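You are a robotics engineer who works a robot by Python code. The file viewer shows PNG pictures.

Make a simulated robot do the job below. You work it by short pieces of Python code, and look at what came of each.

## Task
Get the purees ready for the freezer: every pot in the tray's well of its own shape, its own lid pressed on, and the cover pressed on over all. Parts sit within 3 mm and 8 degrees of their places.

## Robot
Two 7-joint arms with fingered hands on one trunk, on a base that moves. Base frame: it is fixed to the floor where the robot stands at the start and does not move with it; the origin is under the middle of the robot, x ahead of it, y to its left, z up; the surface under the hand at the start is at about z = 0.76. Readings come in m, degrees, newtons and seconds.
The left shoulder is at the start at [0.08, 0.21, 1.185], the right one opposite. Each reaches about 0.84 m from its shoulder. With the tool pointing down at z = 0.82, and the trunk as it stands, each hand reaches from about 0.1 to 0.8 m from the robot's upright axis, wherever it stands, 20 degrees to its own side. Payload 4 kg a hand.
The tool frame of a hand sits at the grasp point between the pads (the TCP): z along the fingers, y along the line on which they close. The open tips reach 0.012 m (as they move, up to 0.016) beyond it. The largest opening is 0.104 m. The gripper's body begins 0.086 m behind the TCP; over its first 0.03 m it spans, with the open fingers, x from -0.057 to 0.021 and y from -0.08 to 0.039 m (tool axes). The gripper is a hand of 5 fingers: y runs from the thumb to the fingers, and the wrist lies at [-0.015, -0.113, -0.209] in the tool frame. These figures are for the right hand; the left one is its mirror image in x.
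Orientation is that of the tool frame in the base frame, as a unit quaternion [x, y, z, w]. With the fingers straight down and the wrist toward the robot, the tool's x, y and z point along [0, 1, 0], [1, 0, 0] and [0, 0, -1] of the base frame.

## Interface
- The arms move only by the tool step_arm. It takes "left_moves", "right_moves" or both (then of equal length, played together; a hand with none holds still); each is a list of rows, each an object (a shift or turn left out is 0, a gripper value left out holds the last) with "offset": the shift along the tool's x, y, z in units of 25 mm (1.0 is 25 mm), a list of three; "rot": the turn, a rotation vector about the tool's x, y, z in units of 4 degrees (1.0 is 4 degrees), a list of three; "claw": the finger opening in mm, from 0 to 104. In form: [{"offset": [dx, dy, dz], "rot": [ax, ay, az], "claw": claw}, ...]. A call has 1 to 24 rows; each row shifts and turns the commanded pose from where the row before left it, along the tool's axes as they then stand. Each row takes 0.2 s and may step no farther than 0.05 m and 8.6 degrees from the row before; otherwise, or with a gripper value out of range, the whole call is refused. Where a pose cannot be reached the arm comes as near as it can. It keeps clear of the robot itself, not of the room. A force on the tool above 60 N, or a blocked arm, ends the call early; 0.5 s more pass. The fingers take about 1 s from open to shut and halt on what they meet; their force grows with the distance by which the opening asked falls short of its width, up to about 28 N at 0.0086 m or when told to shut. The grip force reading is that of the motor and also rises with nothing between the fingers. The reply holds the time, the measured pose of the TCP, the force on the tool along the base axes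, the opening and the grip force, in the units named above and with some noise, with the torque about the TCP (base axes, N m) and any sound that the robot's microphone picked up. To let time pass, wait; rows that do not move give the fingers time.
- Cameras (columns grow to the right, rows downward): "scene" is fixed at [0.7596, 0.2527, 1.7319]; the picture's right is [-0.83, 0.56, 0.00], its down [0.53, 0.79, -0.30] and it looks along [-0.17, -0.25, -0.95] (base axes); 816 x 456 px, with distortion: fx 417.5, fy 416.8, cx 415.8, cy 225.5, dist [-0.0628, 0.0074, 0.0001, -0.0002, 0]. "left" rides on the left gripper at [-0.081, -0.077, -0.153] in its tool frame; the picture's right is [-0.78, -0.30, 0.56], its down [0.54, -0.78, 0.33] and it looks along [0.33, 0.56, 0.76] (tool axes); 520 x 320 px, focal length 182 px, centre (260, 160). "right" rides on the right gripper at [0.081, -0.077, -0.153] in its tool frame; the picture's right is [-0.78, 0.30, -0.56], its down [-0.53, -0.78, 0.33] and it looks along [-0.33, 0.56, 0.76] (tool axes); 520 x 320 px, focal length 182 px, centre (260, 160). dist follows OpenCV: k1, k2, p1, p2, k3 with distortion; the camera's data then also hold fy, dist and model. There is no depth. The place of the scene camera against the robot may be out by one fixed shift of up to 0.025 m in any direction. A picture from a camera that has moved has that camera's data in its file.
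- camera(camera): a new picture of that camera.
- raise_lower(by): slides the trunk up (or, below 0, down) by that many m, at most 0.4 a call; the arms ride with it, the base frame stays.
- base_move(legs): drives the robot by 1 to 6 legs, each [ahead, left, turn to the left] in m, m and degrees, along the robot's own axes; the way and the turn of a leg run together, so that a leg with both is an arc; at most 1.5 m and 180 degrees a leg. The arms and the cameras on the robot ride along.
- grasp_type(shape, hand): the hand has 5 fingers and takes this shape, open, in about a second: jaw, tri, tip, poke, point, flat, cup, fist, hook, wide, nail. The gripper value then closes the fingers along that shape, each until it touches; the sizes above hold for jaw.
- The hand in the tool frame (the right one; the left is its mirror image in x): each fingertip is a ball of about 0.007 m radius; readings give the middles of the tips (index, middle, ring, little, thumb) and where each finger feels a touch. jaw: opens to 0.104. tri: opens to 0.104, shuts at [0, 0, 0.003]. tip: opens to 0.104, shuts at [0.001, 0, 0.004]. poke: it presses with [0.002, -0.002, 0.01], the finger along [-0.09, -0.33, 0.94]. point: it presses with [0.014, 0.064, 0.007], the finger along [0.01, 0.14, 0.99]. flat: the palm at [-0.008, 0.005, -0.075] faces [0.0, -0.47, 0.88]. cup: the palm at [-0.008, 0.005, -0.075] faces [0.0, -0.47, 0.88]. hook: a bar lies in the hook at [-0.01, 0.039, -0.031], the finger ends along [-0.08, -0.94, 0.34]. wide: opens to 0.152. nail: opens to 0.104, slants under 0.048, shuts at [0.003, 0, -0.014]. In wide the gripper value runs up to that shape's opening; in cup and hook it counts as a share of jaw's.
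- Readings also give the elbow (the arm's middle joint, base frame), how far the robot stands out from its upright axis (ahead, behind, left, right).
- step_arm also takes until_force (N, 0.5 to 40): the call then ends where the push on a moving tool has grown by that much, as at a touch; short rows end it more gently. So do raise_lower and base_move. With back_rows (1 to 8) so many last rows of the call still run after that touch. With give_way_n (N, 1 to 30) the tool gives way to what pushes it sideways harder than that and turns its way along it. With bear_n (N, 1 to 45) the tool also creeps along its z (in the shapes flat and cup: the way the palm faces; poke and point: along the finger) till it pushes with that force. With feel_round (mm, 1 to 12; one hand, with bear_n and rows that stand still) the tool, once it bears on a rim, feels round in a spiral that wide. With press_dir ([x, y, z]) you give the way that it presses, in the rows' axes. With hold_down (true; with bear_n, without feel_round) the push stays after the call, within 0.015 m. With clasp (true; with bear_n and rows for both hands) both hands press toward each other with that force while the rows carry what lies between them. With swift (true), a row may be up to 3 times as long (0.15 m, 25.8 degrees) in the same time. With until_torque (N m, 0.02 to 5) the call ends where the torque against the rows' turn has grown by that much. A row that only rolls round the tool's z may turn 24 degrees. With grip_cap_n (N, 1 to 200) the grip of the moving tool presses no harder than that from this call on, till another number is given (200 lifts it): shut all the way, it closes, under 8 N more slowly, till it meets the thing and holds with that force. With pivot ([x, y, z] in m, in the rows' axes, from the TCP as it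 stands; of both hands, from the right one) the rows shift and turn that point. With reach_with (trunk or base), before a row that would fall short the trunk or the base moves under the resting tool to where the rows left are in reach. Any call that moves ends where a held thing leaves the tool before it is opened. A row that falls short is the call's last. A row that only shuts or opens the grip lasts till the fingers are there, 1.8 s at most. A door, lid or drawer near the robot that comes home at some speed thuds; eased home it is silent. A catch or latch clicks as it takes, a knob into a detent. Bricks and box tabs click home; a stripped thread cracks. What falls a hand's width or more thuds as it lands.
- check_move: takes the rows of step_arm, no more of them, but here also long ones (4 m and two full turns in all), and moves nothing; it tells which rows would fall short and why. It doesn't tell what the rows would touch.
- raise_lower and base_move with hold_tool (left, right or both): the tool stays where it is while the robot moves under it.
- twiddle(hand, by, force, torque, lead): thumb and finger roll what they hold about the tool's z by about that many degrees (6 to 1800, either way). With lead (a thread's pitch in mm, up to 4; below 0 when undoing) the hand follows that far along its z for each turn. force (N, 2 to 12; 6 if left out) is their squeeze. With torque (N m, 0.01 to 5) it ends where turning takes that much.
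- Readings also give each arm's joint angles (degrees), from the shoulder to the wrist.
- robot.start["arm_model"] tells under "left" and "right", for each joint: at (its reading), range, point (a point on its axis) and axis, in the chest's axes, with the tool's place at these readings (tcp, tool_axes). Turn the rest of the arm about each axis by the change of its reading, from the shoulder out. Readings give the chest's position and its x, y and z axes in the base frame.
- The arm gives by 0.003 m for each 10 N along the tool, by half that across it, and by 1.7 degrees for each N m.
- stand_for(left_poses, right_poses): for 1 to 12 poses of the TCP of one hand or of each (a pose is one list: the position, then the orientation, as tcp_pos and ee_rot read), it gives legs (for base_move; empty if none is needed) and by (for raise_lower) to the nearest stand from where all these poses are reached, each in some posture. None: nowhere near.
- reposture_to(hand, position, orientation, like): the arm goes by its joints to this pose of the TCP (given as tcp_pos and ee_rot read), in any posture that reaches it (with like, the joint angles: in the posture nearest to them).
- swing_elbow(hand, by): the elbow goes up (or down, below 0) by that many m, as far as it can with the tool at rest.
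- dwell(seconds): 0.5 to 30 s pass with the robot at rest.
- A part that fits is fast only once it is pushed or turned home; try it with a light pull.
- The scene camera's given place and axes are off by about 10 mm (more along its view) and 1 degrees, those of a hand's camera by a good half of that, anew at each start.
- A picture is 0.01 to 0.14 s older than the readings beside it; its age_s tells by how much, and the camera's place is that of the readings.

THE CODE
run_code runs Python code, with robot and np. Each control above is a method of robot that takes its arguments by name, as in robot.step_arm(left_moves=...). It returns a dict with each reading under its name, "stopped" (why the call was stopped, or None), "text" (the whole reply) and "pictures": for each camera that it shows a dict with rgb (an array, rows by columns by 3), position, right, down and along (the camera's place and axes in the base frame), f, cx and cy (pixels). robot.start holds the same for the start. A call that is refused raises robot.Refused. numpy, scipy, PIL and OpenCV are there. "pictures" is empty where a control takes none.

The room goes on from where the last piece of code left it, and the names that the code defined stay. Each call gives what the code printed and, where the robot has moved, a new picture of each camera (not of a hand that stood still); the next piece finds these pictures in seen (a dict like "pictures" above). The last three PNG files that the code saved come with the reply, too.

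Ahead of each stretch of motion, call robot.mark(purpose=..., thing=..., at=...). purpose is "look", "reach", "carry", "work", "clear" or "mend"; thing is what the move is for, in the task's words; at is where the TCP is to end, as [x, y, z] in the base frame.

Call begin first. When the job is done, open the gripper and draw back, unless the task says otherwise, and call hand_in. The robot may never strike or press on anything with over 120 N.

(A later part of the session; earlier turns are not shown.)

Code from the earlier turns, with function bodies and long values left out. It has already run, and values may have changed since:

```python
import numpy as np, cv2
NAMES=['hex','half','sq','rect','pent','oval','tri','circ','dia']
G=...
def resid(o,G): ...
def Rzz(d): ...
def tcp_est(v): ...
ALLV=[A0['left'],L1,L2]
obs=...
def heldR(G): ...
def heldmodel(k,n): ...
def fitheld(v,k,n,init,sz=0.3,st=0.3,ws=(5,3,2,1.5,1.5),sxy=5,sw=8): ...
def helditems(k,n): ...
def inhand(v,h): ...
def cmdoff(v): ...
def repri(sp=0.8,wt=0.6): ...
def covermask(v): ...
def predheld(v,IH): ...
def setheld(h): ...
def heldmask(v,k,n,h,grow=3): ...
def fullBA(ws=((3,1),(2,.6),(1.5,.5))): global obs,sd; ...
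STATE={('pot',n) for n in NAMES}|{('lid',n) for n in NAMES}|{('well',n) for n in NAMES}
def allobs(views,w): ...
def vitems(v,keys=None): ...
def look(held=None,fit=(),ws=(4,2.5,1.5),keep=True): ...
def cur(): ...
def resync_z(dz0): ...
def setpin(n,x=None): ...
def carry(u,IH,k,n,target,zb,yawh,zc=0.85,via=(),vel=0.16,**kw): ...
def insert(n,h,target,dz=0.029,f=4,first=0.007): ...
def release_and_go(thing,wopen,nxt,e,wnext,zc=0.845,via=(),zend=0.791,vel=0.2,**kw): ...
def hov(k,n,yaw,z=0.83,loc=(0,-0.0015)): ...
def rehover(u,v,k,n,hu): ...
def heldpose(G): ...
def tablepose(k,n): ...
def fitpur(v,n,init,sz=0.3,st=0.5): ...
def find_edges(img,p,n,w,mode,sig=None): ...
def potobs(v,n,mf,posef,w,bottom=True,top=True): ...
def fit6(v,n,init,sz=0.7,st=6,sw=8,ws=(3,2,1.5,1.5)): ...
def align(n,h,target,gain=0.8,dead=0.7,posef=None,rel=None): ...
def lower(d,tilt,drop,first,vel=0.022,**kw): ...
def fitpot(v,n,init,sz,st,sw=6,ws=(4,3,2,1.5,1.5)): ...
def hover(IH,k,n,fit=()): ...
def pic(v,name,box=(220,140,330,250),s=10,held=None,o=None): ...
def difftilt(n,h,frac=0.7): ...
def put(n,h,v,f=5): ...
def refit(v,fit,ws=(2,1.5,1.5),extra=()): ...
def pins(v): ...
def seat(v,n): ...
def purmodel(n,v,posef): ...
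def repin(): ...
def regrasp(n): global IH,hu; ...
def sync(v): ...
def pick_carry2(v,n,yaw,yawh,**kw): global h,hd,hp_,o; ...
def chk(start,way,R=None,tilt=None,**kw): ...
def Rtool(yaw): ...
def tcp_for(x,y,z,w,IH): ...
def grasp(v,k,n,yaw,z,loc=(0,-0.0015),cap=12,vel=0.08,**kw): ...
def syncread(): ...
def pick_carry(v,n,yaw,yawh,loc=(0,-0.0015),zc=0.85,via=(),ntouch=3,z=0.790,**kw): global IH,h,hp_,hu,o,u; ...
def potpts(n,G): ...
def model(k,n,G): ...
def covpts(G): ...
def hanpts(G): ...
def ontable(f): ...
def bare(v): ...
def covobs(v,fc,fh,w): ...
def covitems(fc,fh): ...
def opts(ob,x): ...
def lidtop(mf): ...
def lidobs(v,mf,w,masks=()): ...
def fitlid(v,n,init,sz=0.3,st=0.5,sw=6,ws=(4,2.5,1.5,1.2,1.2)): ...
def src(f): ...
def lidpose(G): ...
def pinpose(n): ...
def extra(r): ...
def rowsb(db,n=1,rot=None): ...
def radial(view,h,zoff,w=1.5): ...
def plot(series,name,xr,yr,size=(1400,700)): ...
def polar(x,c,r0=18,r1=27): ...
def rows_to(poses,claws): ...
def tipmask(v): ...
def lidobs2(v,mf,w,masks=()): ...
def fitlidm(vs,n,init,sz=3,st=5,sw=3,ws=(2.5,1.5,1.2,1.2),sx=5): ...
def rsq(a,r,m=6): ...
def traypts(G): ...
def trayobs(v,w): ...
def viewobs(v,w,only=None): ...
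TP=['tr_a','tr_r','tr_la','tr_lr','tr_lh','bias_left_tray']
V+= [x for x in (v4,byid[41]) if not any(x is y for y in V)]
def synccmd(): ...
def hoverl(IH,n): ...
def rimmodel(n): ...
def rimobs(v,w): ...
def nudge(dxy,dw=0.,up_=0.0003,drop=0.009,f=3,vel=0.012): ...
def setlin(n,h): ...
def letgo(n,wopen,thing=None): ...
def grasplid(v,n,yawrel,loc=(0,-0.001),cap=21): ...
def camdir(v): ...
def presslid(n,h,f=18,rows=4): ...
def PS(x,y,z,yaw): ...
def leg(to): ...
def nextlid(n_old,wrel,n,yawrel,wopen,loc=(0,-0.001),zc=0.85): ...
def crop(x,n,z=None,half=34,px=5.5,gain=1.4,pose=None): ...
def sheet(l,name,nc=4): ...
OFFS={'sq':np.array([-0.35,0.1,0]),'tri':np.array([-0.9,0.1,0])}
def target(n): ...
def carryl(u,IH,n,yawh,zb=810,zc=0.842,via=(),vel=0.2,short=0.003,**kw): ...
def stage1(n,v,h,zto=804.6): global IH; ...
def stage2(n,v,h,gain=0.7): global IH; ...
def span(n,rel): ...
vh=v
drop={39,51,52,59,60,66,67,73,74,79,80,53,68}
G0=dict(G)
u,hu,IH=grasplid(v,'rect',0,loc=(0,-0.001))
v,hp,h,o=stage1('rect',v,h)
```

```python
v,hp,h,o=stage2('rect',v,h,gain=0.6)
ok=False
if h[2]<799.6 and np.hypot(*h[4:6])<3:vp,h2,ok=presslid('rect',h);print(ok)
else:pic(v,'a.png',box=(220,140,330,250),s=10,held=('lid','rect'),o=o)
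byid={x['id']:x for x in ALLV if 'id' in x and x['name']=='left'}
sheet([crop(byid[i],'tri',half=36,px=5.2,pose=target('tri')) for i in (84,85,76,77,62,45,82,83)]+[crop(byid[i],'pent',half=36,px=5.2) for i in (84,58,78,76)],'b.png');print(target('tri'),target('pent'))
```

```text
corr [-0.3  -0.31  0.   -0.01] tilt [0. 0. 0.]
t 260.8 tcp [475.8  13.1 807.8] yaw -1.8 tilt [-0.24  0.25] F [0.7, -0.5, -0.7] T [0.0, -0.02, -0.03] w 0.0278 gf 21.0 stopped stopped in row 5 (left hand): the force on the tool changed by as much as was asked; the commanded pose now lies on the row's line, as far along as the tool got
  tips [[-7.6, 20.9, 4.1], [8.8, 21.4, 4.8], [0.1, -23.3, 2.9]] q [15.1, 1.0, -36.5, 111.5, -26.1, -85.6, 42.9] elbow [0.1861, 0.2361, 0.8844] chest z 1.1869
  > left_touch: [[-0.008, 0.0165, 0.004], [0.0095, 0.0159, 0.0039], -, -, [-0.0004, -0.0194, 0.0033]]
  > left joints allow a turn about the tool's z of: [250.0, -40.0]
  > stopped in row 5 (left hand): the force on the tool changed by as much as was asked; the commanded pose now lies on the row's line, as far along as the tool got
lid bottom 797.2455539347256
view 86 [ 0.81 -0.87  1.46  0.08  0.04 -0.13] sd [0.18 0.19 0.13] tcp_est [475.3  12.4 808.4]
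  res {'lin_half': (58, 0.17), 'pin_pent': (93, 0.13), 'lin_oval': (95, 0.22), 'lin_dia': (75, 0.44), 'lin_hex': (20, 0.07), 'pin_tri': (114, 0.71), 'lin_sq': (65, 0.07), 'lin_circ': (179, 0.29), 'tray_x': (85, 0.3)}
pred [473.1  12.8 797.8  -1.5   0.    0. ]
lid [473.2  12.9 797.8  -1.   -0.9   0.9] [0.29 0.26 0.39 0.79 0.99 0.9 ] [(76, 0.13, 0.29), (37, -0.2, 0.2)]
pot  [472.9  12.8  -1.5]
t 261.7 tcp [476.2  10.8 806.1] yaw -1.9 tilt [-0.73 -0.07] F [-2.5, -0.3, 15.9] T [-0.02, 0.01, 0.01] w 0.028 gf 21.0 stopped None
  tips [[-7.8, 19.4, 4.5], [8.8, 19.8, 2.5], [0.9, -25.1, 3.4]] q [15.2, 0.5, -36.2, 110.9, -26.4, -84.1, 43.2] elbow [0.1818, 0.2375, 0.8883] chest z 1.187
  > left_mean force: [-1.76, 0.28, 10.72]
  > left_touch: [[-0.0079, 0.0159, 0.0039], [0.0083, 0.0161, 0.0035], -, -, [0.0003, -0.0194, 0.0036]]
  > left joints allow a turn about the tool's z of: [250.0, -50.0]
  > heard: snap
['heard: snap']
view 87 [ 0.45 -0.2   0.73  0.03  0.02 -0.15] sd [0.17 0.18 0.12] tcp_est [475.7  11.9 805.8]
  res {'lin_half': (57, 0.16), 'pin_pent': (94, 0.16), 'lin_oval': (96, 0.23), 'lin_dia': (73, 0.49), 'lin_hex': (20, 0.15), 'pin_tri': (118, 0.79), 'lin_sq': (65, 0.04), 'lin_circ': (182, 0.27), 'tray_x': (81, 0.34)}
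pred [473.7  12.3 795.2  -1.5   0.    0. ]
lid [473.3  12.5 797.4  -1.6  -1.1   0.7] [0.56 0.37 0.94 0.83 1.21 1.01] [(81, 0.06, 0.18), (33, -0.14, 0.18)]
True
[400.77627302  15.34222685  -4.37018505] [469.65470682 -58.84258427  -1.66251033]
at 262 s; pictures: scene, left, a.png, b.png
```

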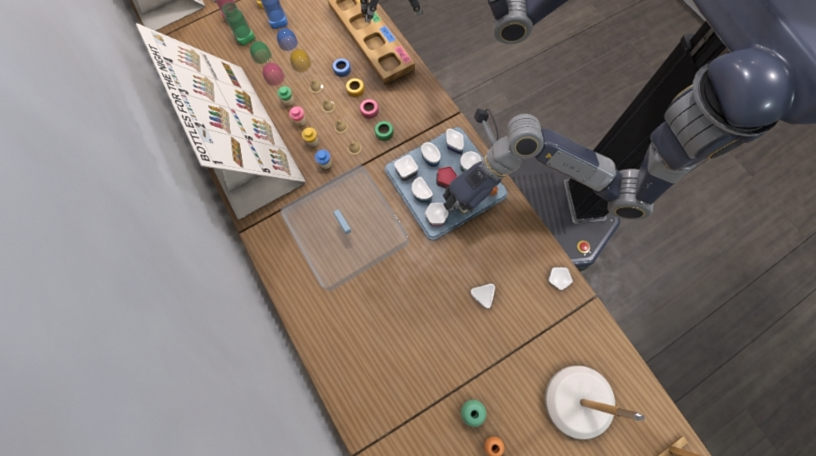

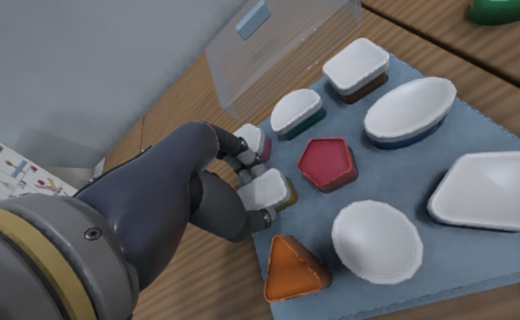

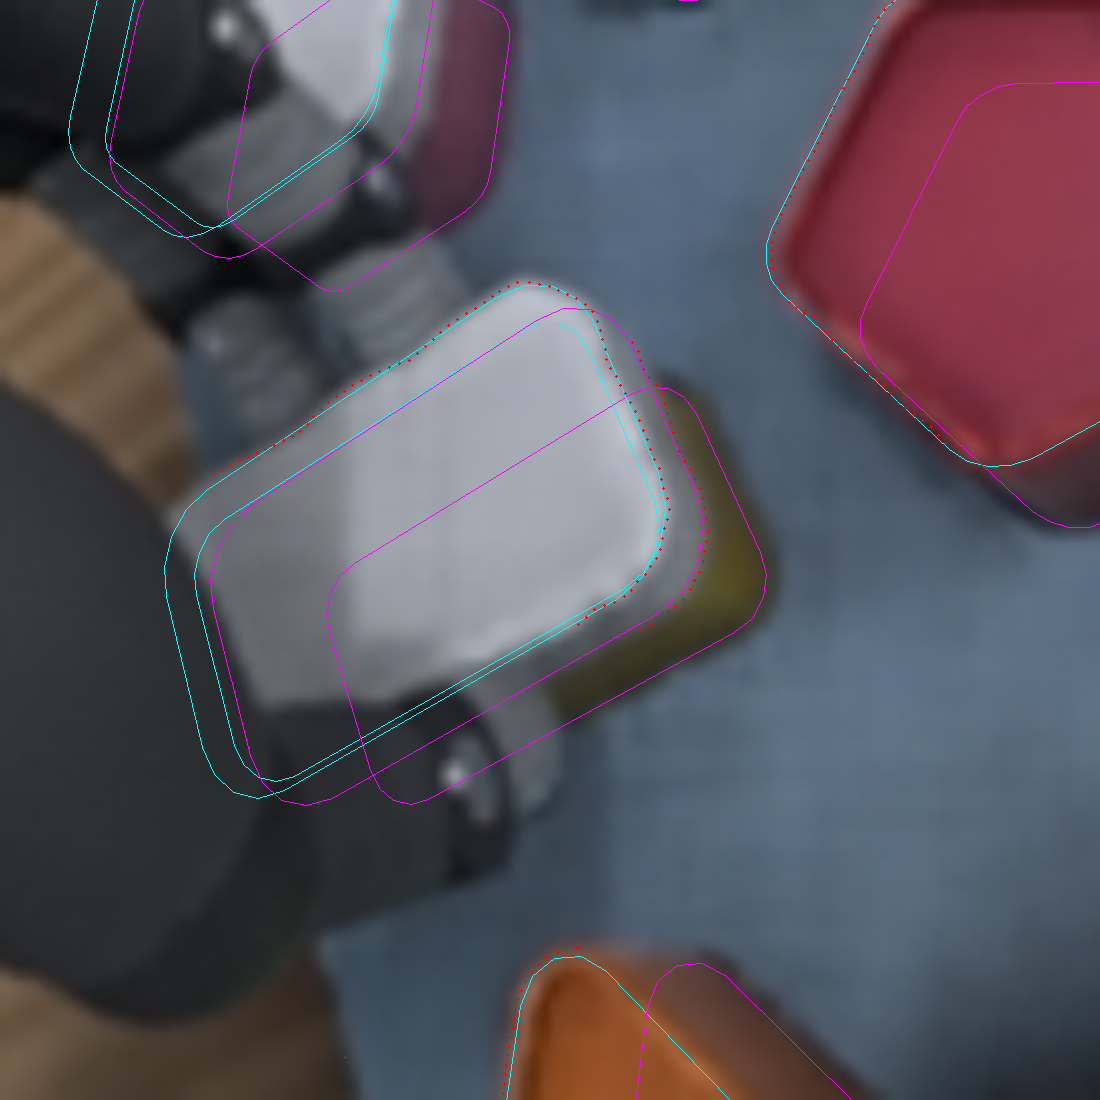

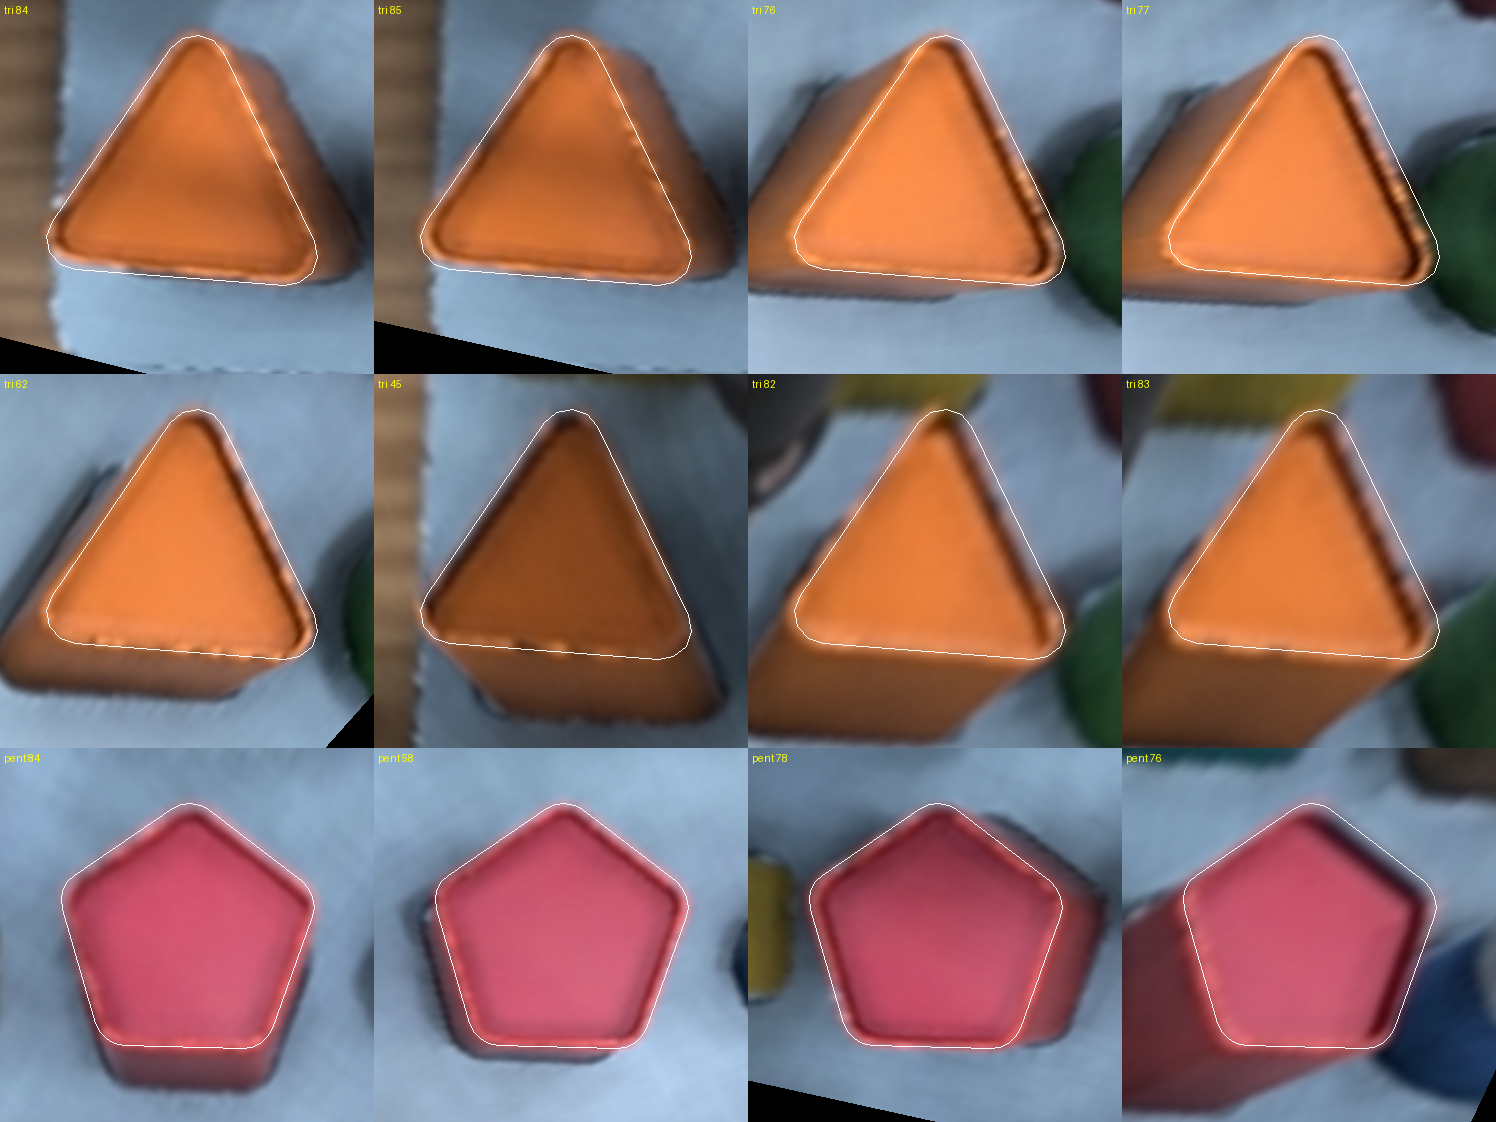

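```python
setlin('rect',[473.2,12.7,0,-1.4])
OFFS['tri']=np.array([401.1,15.5,-4.2])-pinpose('tri')
m=span('tri',60)
v=nextlid('rect',41,'tri',60,64,loc=(0,-0.0005-m/1e3))
u,hu,IH=grasplid(v,'tri',60,loc=(0,-0.0005-m/1e3))
```

```text
tri fingers [27.4 27.4] thumb -39.1 gap 52.5 middle -5.8
cmd [474.4  12.7 798.1] was [474.7  13.  808.3]
t 262.6 tcp [474.7  12.5 805.7] yaw -1.8 tilt [-0.24  0.25] F [0.6, -0.1, 0.1] T [0.0, -0.02, 0.0] w 0.0385 gf 0.0 stopped None
  tips [[-8.3, 25.9, 4.0], [7.7, 25.8, 3.6], [1.2, -30.4, 2.2]] q [15.0, 0.6, -36.3, 111.2, -26.4, -85.0, 43.1] elbow [0.1818, 0.2375, 0.8883] chest z 1.1862
  > left joints allow a turn about the tool's z of: [250.0, -40.0]
[]
to [ 0.55185094  0.22579552  0.793      11.23297926]
t 265.5 tcp [552.8 226.2 794.3] yaw 11.3 tilt [-0.35  0.29] F [0.5, 0.3, 0.3] T [0.0, 0.0, -0.02] w 0.064 gf 0.1 stopped None
  tips [[-7.7, 39.1, 3.6], [8.1, 39.0, 4.5], [-0.6, -40.3, 2.3]] q [37.5, -2.4, -10.5, 111.3, -8.1, -72.2, 11.6] elbow [0.1554, 0.2231, 0.8871] chest z 1.1863
  > left joints allow a turn about the tool's z of: [220.0, -80.0]
  reading-cmd [0.9 0.4 1.3] rows 9
view 88 [-0.35 -0.23  0.25  0.   -0.    0.  ] sd [0.68 0.7  0.78] tcp_est [552.9 225.9 794.3]
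  res {'lid_tri': (39, 0.06)}
  fit {'lid_tri_x': (557.7, -0.4, 0.8), 'lid_tri_y': (226.6, -0.2, 0.9), 'lid_tri_w': (-49.0, -0.2, 1.2)}
lid [557.7 226.4 761.3 -49.1   0.    0. ] [0.24 0.25 0.44 0.5  0.27 0.3 ] n 107 res 0.08 mean -0.04
corr [-0.4 -0.5  0.  -0.3]
t 267.5 tcp [552.1 224.3 771.2] yaw 11.3 tilt [-0.43  0.2 ] F [0.2, -0.9, 0.7] T [0.0, -0.01, 0.01] w 0.064 gf 0.0 stopped stopped in row 7 (left hand): the force on the tool changed by as much as was asked; the commanded pose now lies on the row's line, as far along as the tool got
  tips [[-7.7, 39.1, 3.6], [8.1, 39.0, 4.5], [-0.6, -40.3, 2.3]] q [37.4, -4.3, -10.2, 108.3, -8.5, -67.4, 12.0] elbow [0.146, 0.2187, 0.888] chest z 1.1863
  > left_touch: [-, -, -, -, [-0.0039, -0.045, 0.0116]]
  > left joints allow a turn about the tool's z of: [220.0, -80.0]
  > stopped in row 7 (left hand): the force on the tool changed by as much as was asked; the commanded pose now lies on the row's line, as far along as the tool got
contact z 0.7712 tip z 0.0045
t 269.4 tcp [551.8 224.5 771.5] yaw 11.3 tilt [-0.43  0.2 ] F [0.3, 0.1, 2.1] T [-0.04, 0.05, 0.0] w 0.0439 gf 21.0 stopped None
  tips [[-9.4, 29.2, 4.4], [8.1, 28.4, 4.1], [-0.5, -32.9, 2.2]] q [37.4, -4.3, -10.2, 108.4, -8.4, -67.5, 12.0] elbow [0.146, 0.2187, 0.888] chest z 1.1863
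  > left_mean force: [-0.17, -0.03, 1.38]
  > left_touch: [[-0.0091, 0.0244, 0.0039], [0.0079, 0.0238, 0.0038], -, -, [-0.0007, -0.029, 0.004]]
  > left joints allow a turn about the tool's z of: [220.0, -80.0]
view 89 [ 0.54 -0.26  0.3   0.    0.    0.  ] sd [0.8 0.8 0.8] tcp_est [551.3 224.8 771.7]
  res {}
lid [555.  225.  761.2 -48.4  -0.1   0. ] [0.3  0.26 0.4  0.58 0.43 0.5 ] n 91 res 0.12 mean 0.02
inhand [-0.6  3.7 10.5] -59.6
at 269 s; pictures: scene, left, b.png, a.png
```

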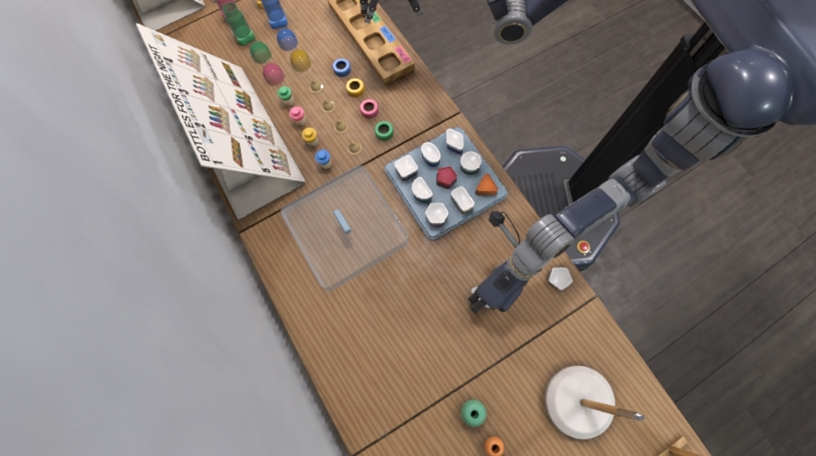

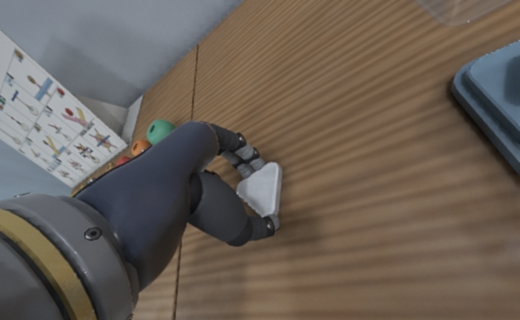

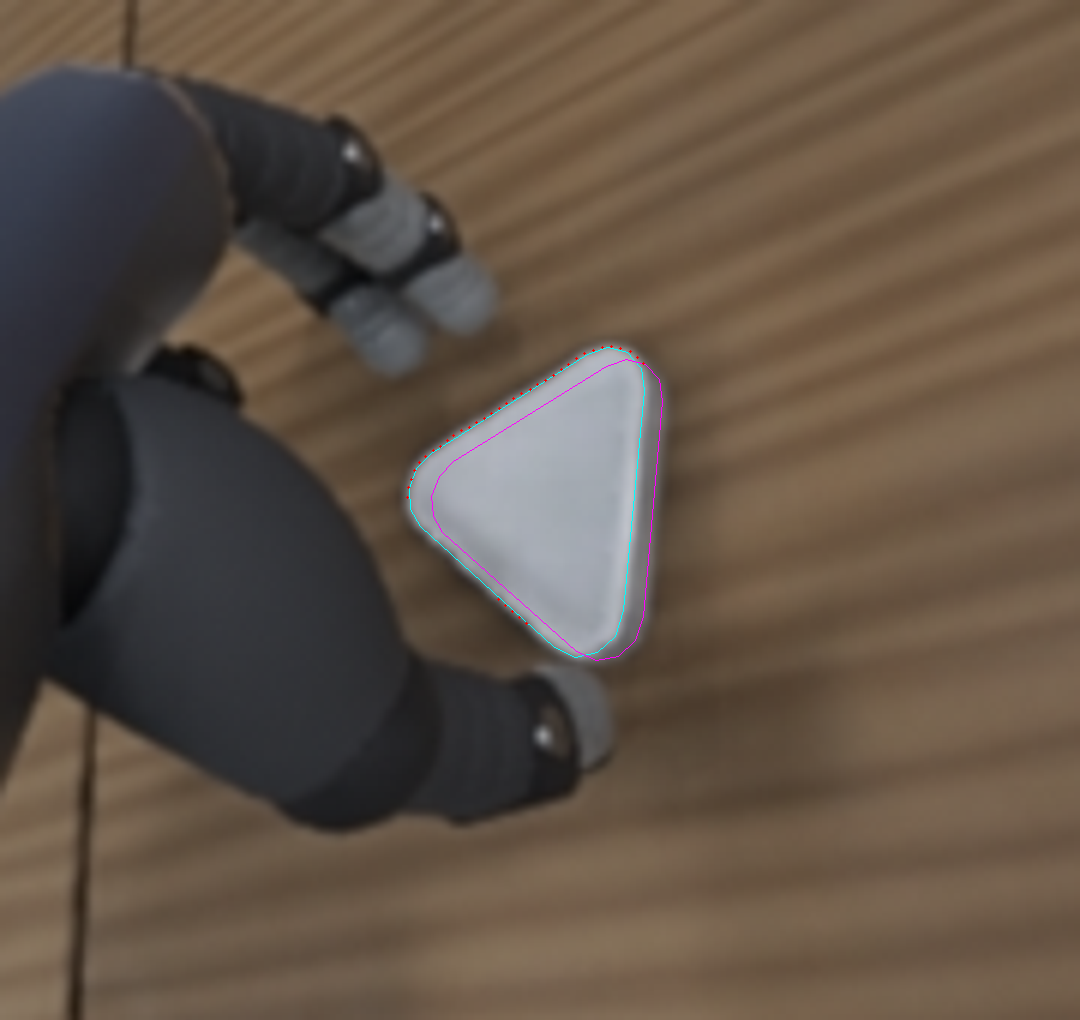

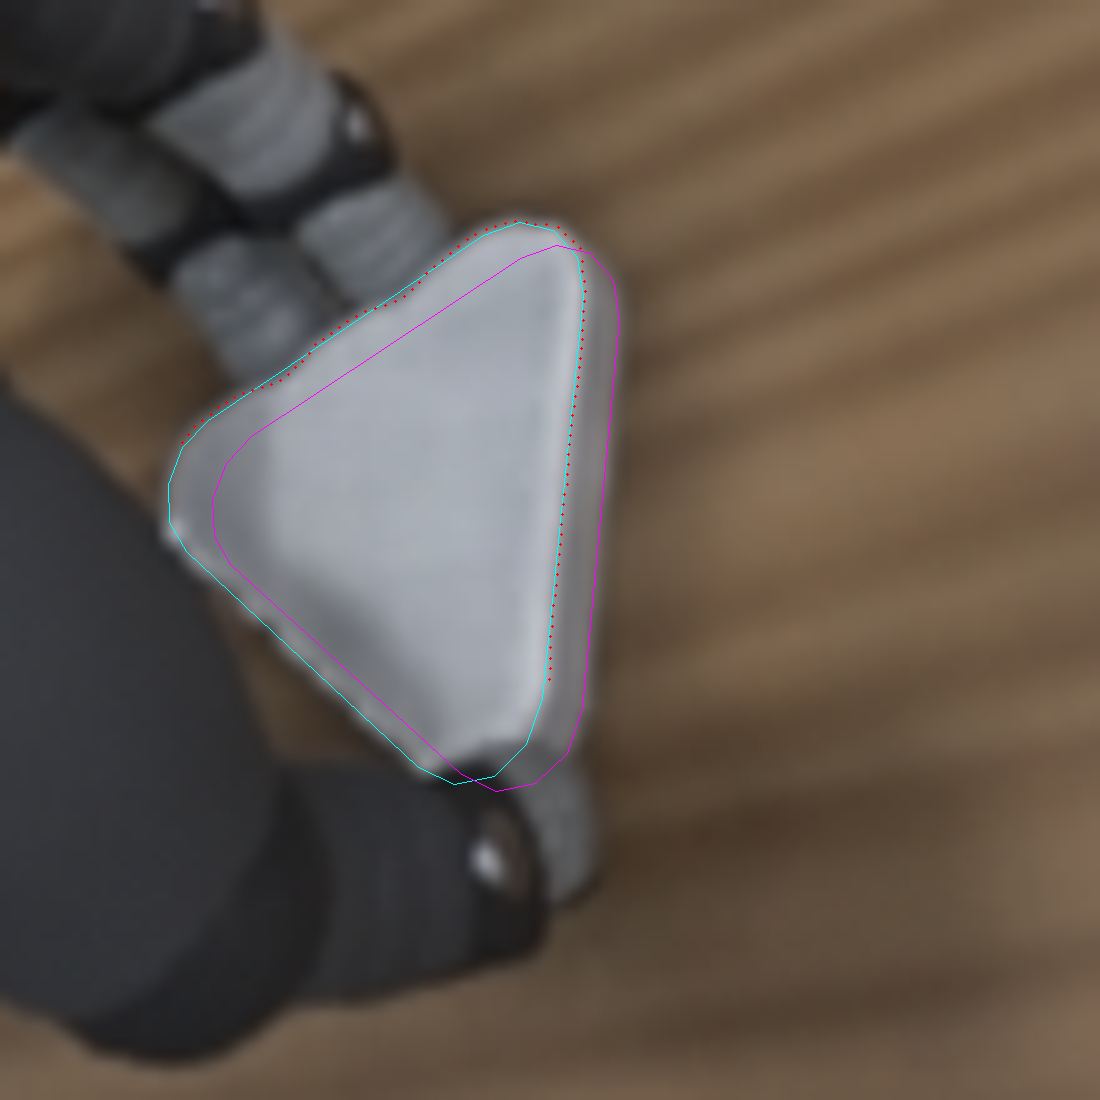

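```python
v,hp,h,o=carryl(u,IH,'tri',-64,zc=0.84,vel=0.2,short=0.003)
pic(v,'b.png',box=(190,100,390,280),s=6,held=('lid','tri'),o=o)
assert np.linalg.norm(h[:2]-pinpose('tri')[:2])<6 and abs(h[4])<4 and abs(h[5])<4
v,hp,h,o=stage1('tri',v,h);print(target('tri'))
pic(v,'a.png',box=(220,140,330,250),s=10,held=('lid','tri'),o=o)
```

```text
to [  0.4001   0.0191   0.8205 -64.5517]
t 272.5 tcp [399.1  22.  820.4] yaw -64.7 tilt [0. 0.] F [0.1, 0.3, -0.4] T [0.01, 0.0, -0.02] w 0.0436 gf 21.4 stopped None
  tips [[-9.4, 29.2, 4.4], [8.1, 28.4, 4.1], [-0.5, -32.9, 2.2]] q [20.9, -11.2, -18.6, 123.4, 19.5, -83.4, -37.6] elbow [0.1169, 0.2369, 0.8996] chest z 1.1863
  > left_touch: [[-0.009, 0.0248, 0.004], [0.0082, 0.0253, 0.0041], -, -, [0.0, -0.0284, 0.0033]]
  > left joints allow a turn about the tool's z of: [220.0, -90.0]
  reading-cmd [-2.8  0.5 -0.1] rows 13
view 90 [-0.71  1.08 -0.91 -0.03  0.   -0.03] sd [0.36 0.39 0.54] tcp_est [400.   21.8 820.2]
  res {'pin_pent': (6, 0.38), 'lin_oval': (32, 0.17), 'lin_dia': (46, 0.16), 'lin_sq': (14, 0.07), 'lin_circ': (40, 0.29), 'tray_x': (54, 0.41)}
pred [ 401.1   18.3  809.7 -124.2    0.     0. ]
lid [ 400.6   18.1  809.7 -123.7   -1.2   -0.6] [0.29 0.29 0.4  0.83 0.71 1.28] [(84, 0.1, 0.22), (41, -0.25, 0.25)]
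pot  [401.7  15.2  -4.4]
corr [ 0.48 -2.53 -0.   -0.46] tilt [-0.   0.1 -0. ]
t 273.4 tcp [401.1  20.2 815.6] yaw -65.0 tilt [0. 0.] F [0.7, -0.4, -0.6] T [-0.03, 0.02, 0.0] w 0.0429 gf 21.4 stopped None
  tips [[-9.4, 29.2, 4.4], [8.1, 28.4, 4.1], [-1.5, -32.9, 3.7]] q [20.7, -10.9, -18.6, 122.4, 19.7, -83.0, -38.1] elbow [0.1192, 0.237, 0.8943] chest z 1.1863
  > left_touch: [[-0.0095, 0.0253, 0.0042], [0.0073, 0.0245, 0.004], -, -, [-0.0012, -0.0285, 0.0025]]
  > left joints allow a turn about the tool's z of: [220.0, -90.0]
view 91 [ 0.55 -0.03 -0.3   0.01  0.01 -0.01] sd [0.36 0.4  0.53] tcp_est [401.3  19.8 816.2]
  res {'lin_oval': (33, 0.17), 'lin_dia': (46, 0.09), 'lin_sq': (15, 0.06), 'lin_circ': (37, 0.28), 'tray_x': (54, 0.34)}
pred [ 401.9   16.1  805.7 -124.3    0.     0. ]
lid [ 401.8   15.9  805.8 -123.9   -1.4   -0.8] [0.3  0.3  0.4  0.84 0.74 1.31] [(84, 0.11, 0.26), (44, -0.39, 0.39)]
pot  [401.7  15.2  -4.4]
[401.1  15.5  -4.2]
at 273 s; pictures: scene, left, b.png, a.png
```

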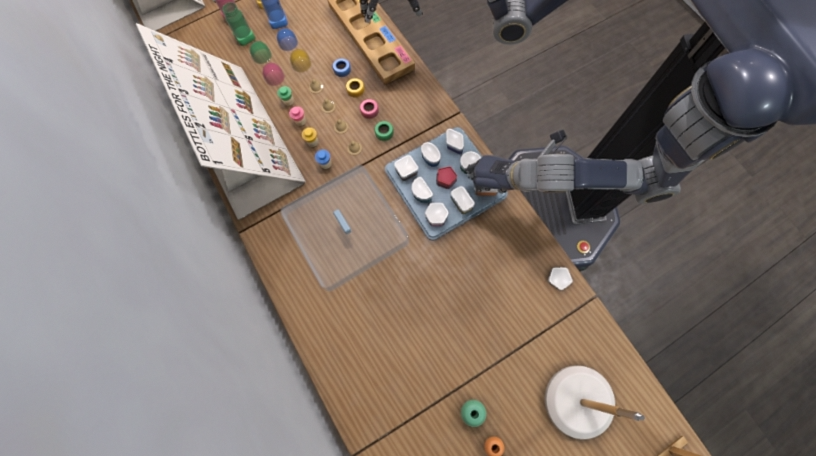

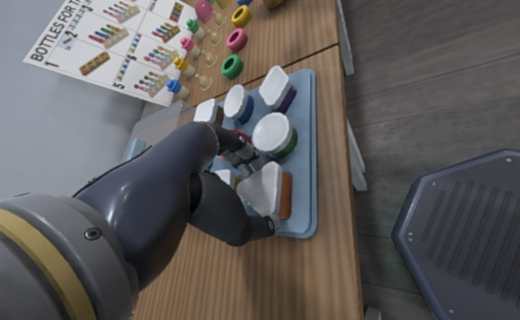

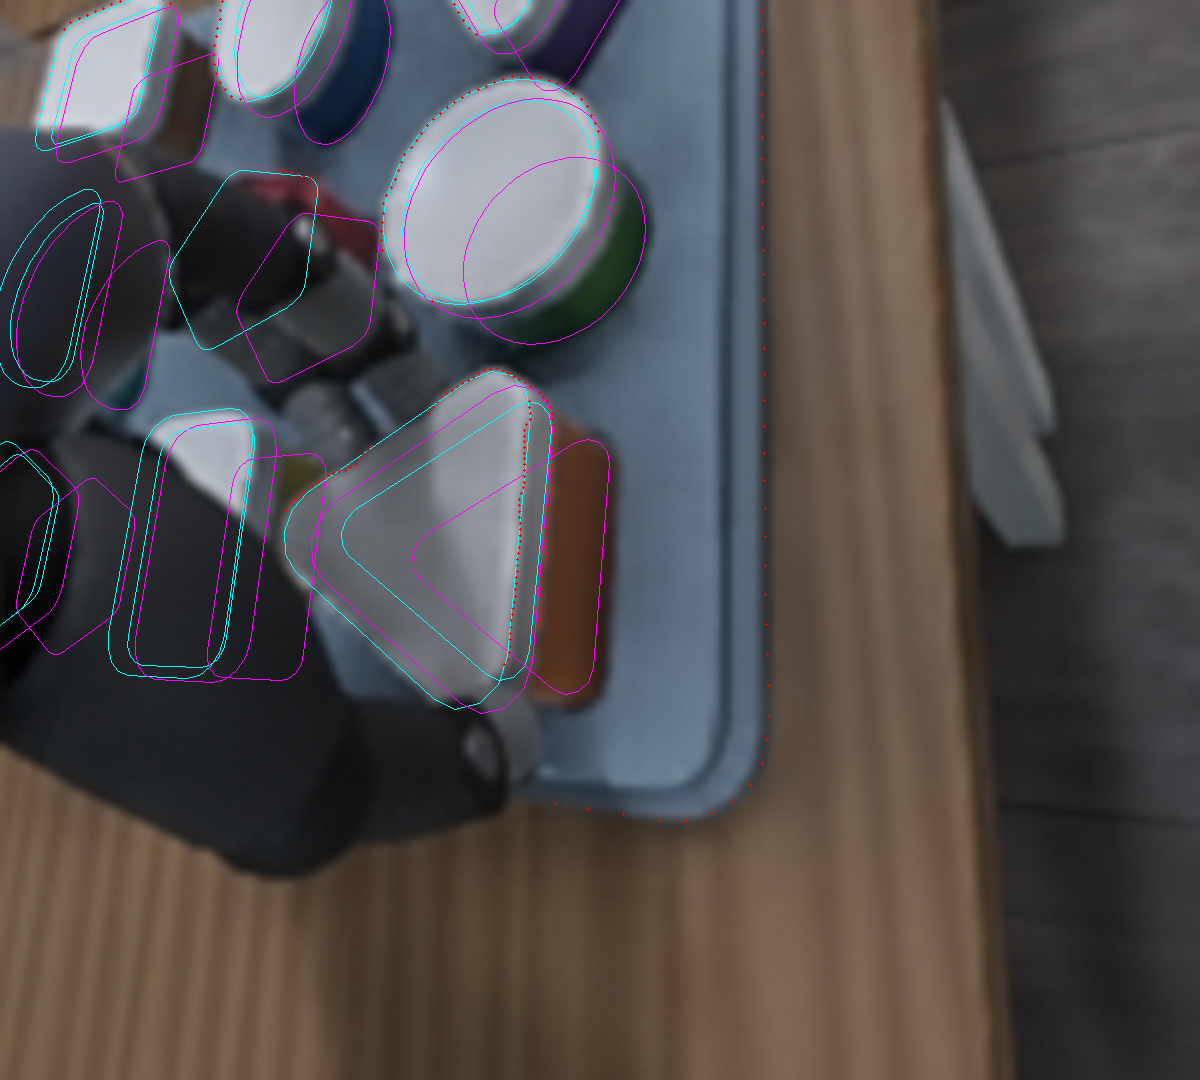

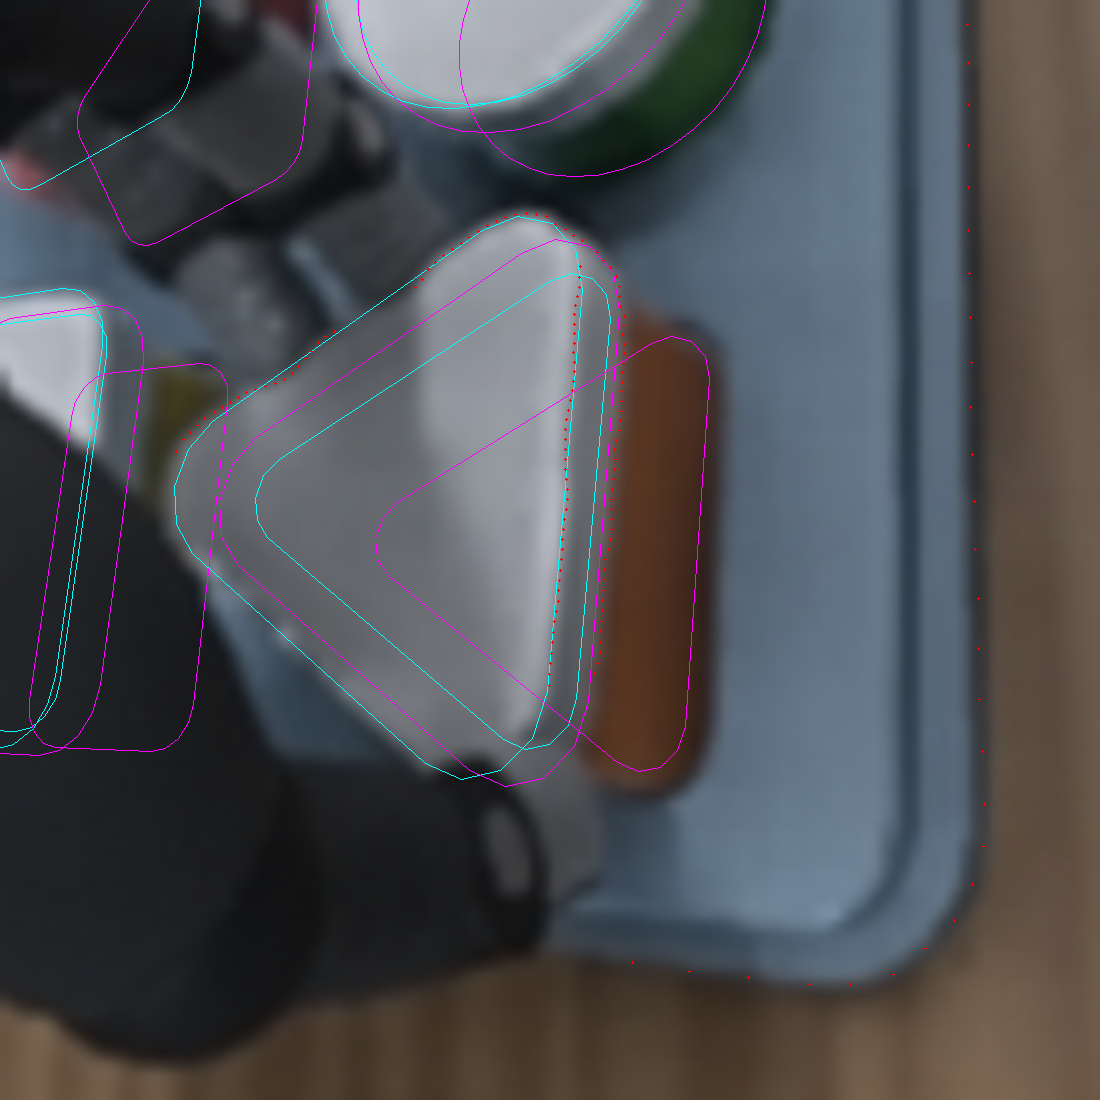

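```python
v,hp,h,o=stage2('tri',v,h,gain=0.6)
ok=False
if h[2]<799.6 and np.hypot(*h[4:6])<3:vp,h2,ok=presslid('tri',h);print(ok)
else:pic(v,'a.png',box=(220,140,330,250),s=10,held=('lid','tri'),o=o)
```

```text
corr [-0.74 -0.36 -0.   -0.29] tilt [-0.1  0.1 -0. ]
t 274.5 tcp [401.5  21.3 814.3] yaw -65.5 tilt [-0.3   0.29] F [-0.2, 1.0, 1.7] T [0.02, 0.01, 0.02] w 0.0426 gf 20.8 stopped stopped in row 4 (left hand): the force on the tool changed by as much as was asked; the commanded pose now lies on the row's line, as far along as the tool got
  tips [[-9.4, 29.2, 4.4], [8.1, 28.4, 4.1], [-1.5, -32.9, 3.7]] q [20.7, -11.3, -18.3, 122.2, 20.1, -82.4, -39.1] elbow [0.1167, 0.2402, 0.8984] chest z 1.1863
  > left_touch: [[-0.0089, 0.0253, 0.0039], [0.0083, 0.0251, 0.004], -, -, [-0.0015, -0.0278, 0.0037]]
  > left joints allow a turn about the tool's z of: [220.0, -90.0]
  > stopped in row 4 (left hand): the force on the tool changed by as much as was asked; the commanded pose now lies on the row's line, as far along as the tool got
lid bottom 804.4908230893101
view 92 [ 0.16  1.28 -0.42 -0.01  0.01 -0.02] sd [0.36 0.4  0.54] tcp_est [401.7  20.  814.7]
  res {'lin_oval': (33, 0.22), 'lin_dia': (46, 0.11), 'lin_sq': (15, 0.11), 'lin_circ': (38, 0.26), 'tray_x': (54, 0.34)}
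pred [ 402.2   16.   804.3 -124.4    0.     0. ]
lid [ 402.3   15.7  804.3 -124.    -2.1   -0.9] [0.3  0.29 0.4  0.85 0.69 1.28] [(84, 0.11, 0.15), (42, -0.45, 0.45)]
pot  [401.7  15.2  -4.4]
at 275 s; pictures: scene, a.png
```

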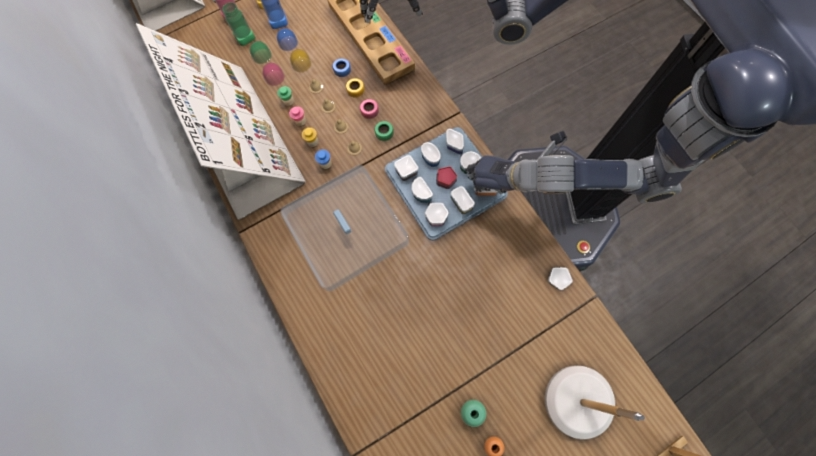

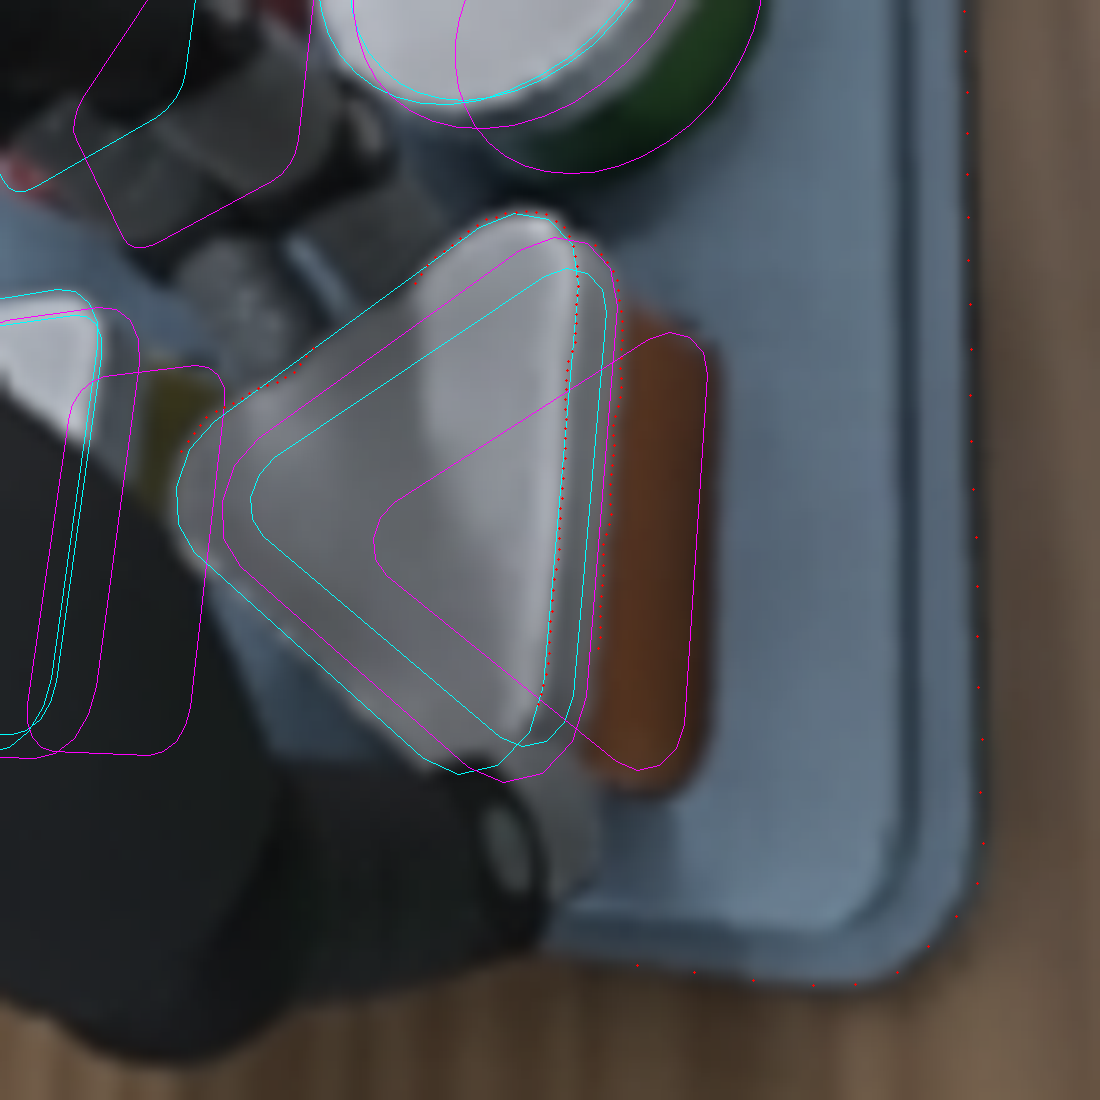

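```python
print(nudge([-0.0015,0.0001],drop=0.010))
v,hp,h,o=hoverl(IH,'tri')
ok=False
if h[2]<799.8 and np.hypot(*h[4:6])<3:vp,h2,ok=presslid('tri',h);print(ok)
else:pic(v,'a.png',box=(220,140,330,250),s=10,held=('lid','tri'),o=o)
```

```text
t 275.7 tcp [399.7  19.7 814.2] yaw -65.5 tilt [-0.18  0.31] F [0.0, -0.2, 0.7] T [0.04, 0.05, 0.02] w 0.0426 gf 20.7 stopped stopped in row 4 (left hand): the force on the tool changed by as much as was asked; the commanded pose now lies on the row's line, as far along as the tool got
  tips [[-9.4, 29.2, 4.4], [8.1, 28.4, 4.1], [-1.5, -32.9, 3.7]] q [20.6, -11.6, -18.3, 122.3, 20.0, -82.3, -39.1] elbow [0.1112, 0.2368, 0.8983] chest z 1.1862
  > left_touch: [[-0.0091, 0.025, 0.0041], [0.0079, 0.0248, 0.0035], -, -, [-0.0006, -0.0278, 0.0024]]
  > left joints allow a turn about the tool's z of: [220.0, -90.0]
  > stopped in row 4 (left hand): the force on the tool changed by as much as was asked; the commanded pose now lies on the row's line, as far along as the tool got
["stopped in row 4 (left hand): the force on the tool changed by as much as was asked; the commanded pose now lies on the row's line, as far along as the tool got"]
0.09999999999998899
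view 93 [-0.28  0.28 -0.98 -0.03 -0.   -0.02] sd [0.36 0.4  0.53] tcp_est [400.3  19.8 813.9]
  res {'lin_oval': (34, 0.2), 'lin_dia': (47, 0.12), 'lin_sq': (15, 0.12), 'lin_circ': (36, 0.3), 'tray_x': (54, 0.36)}
pred [ 400.8   15.8  803.4 -124.4    0.     0. ]
lid [ 400.7   15.6  803.5 -123.7   -2.2   -1. ] [0.3  0.29 0.4  0.85 0.71 1.29] [(85, 0.11, 0.15), (45, -0.37, 0.37)]
pot  [401.7  15.2  -4.4]
at 276 s; pictures: scene, a.png
```

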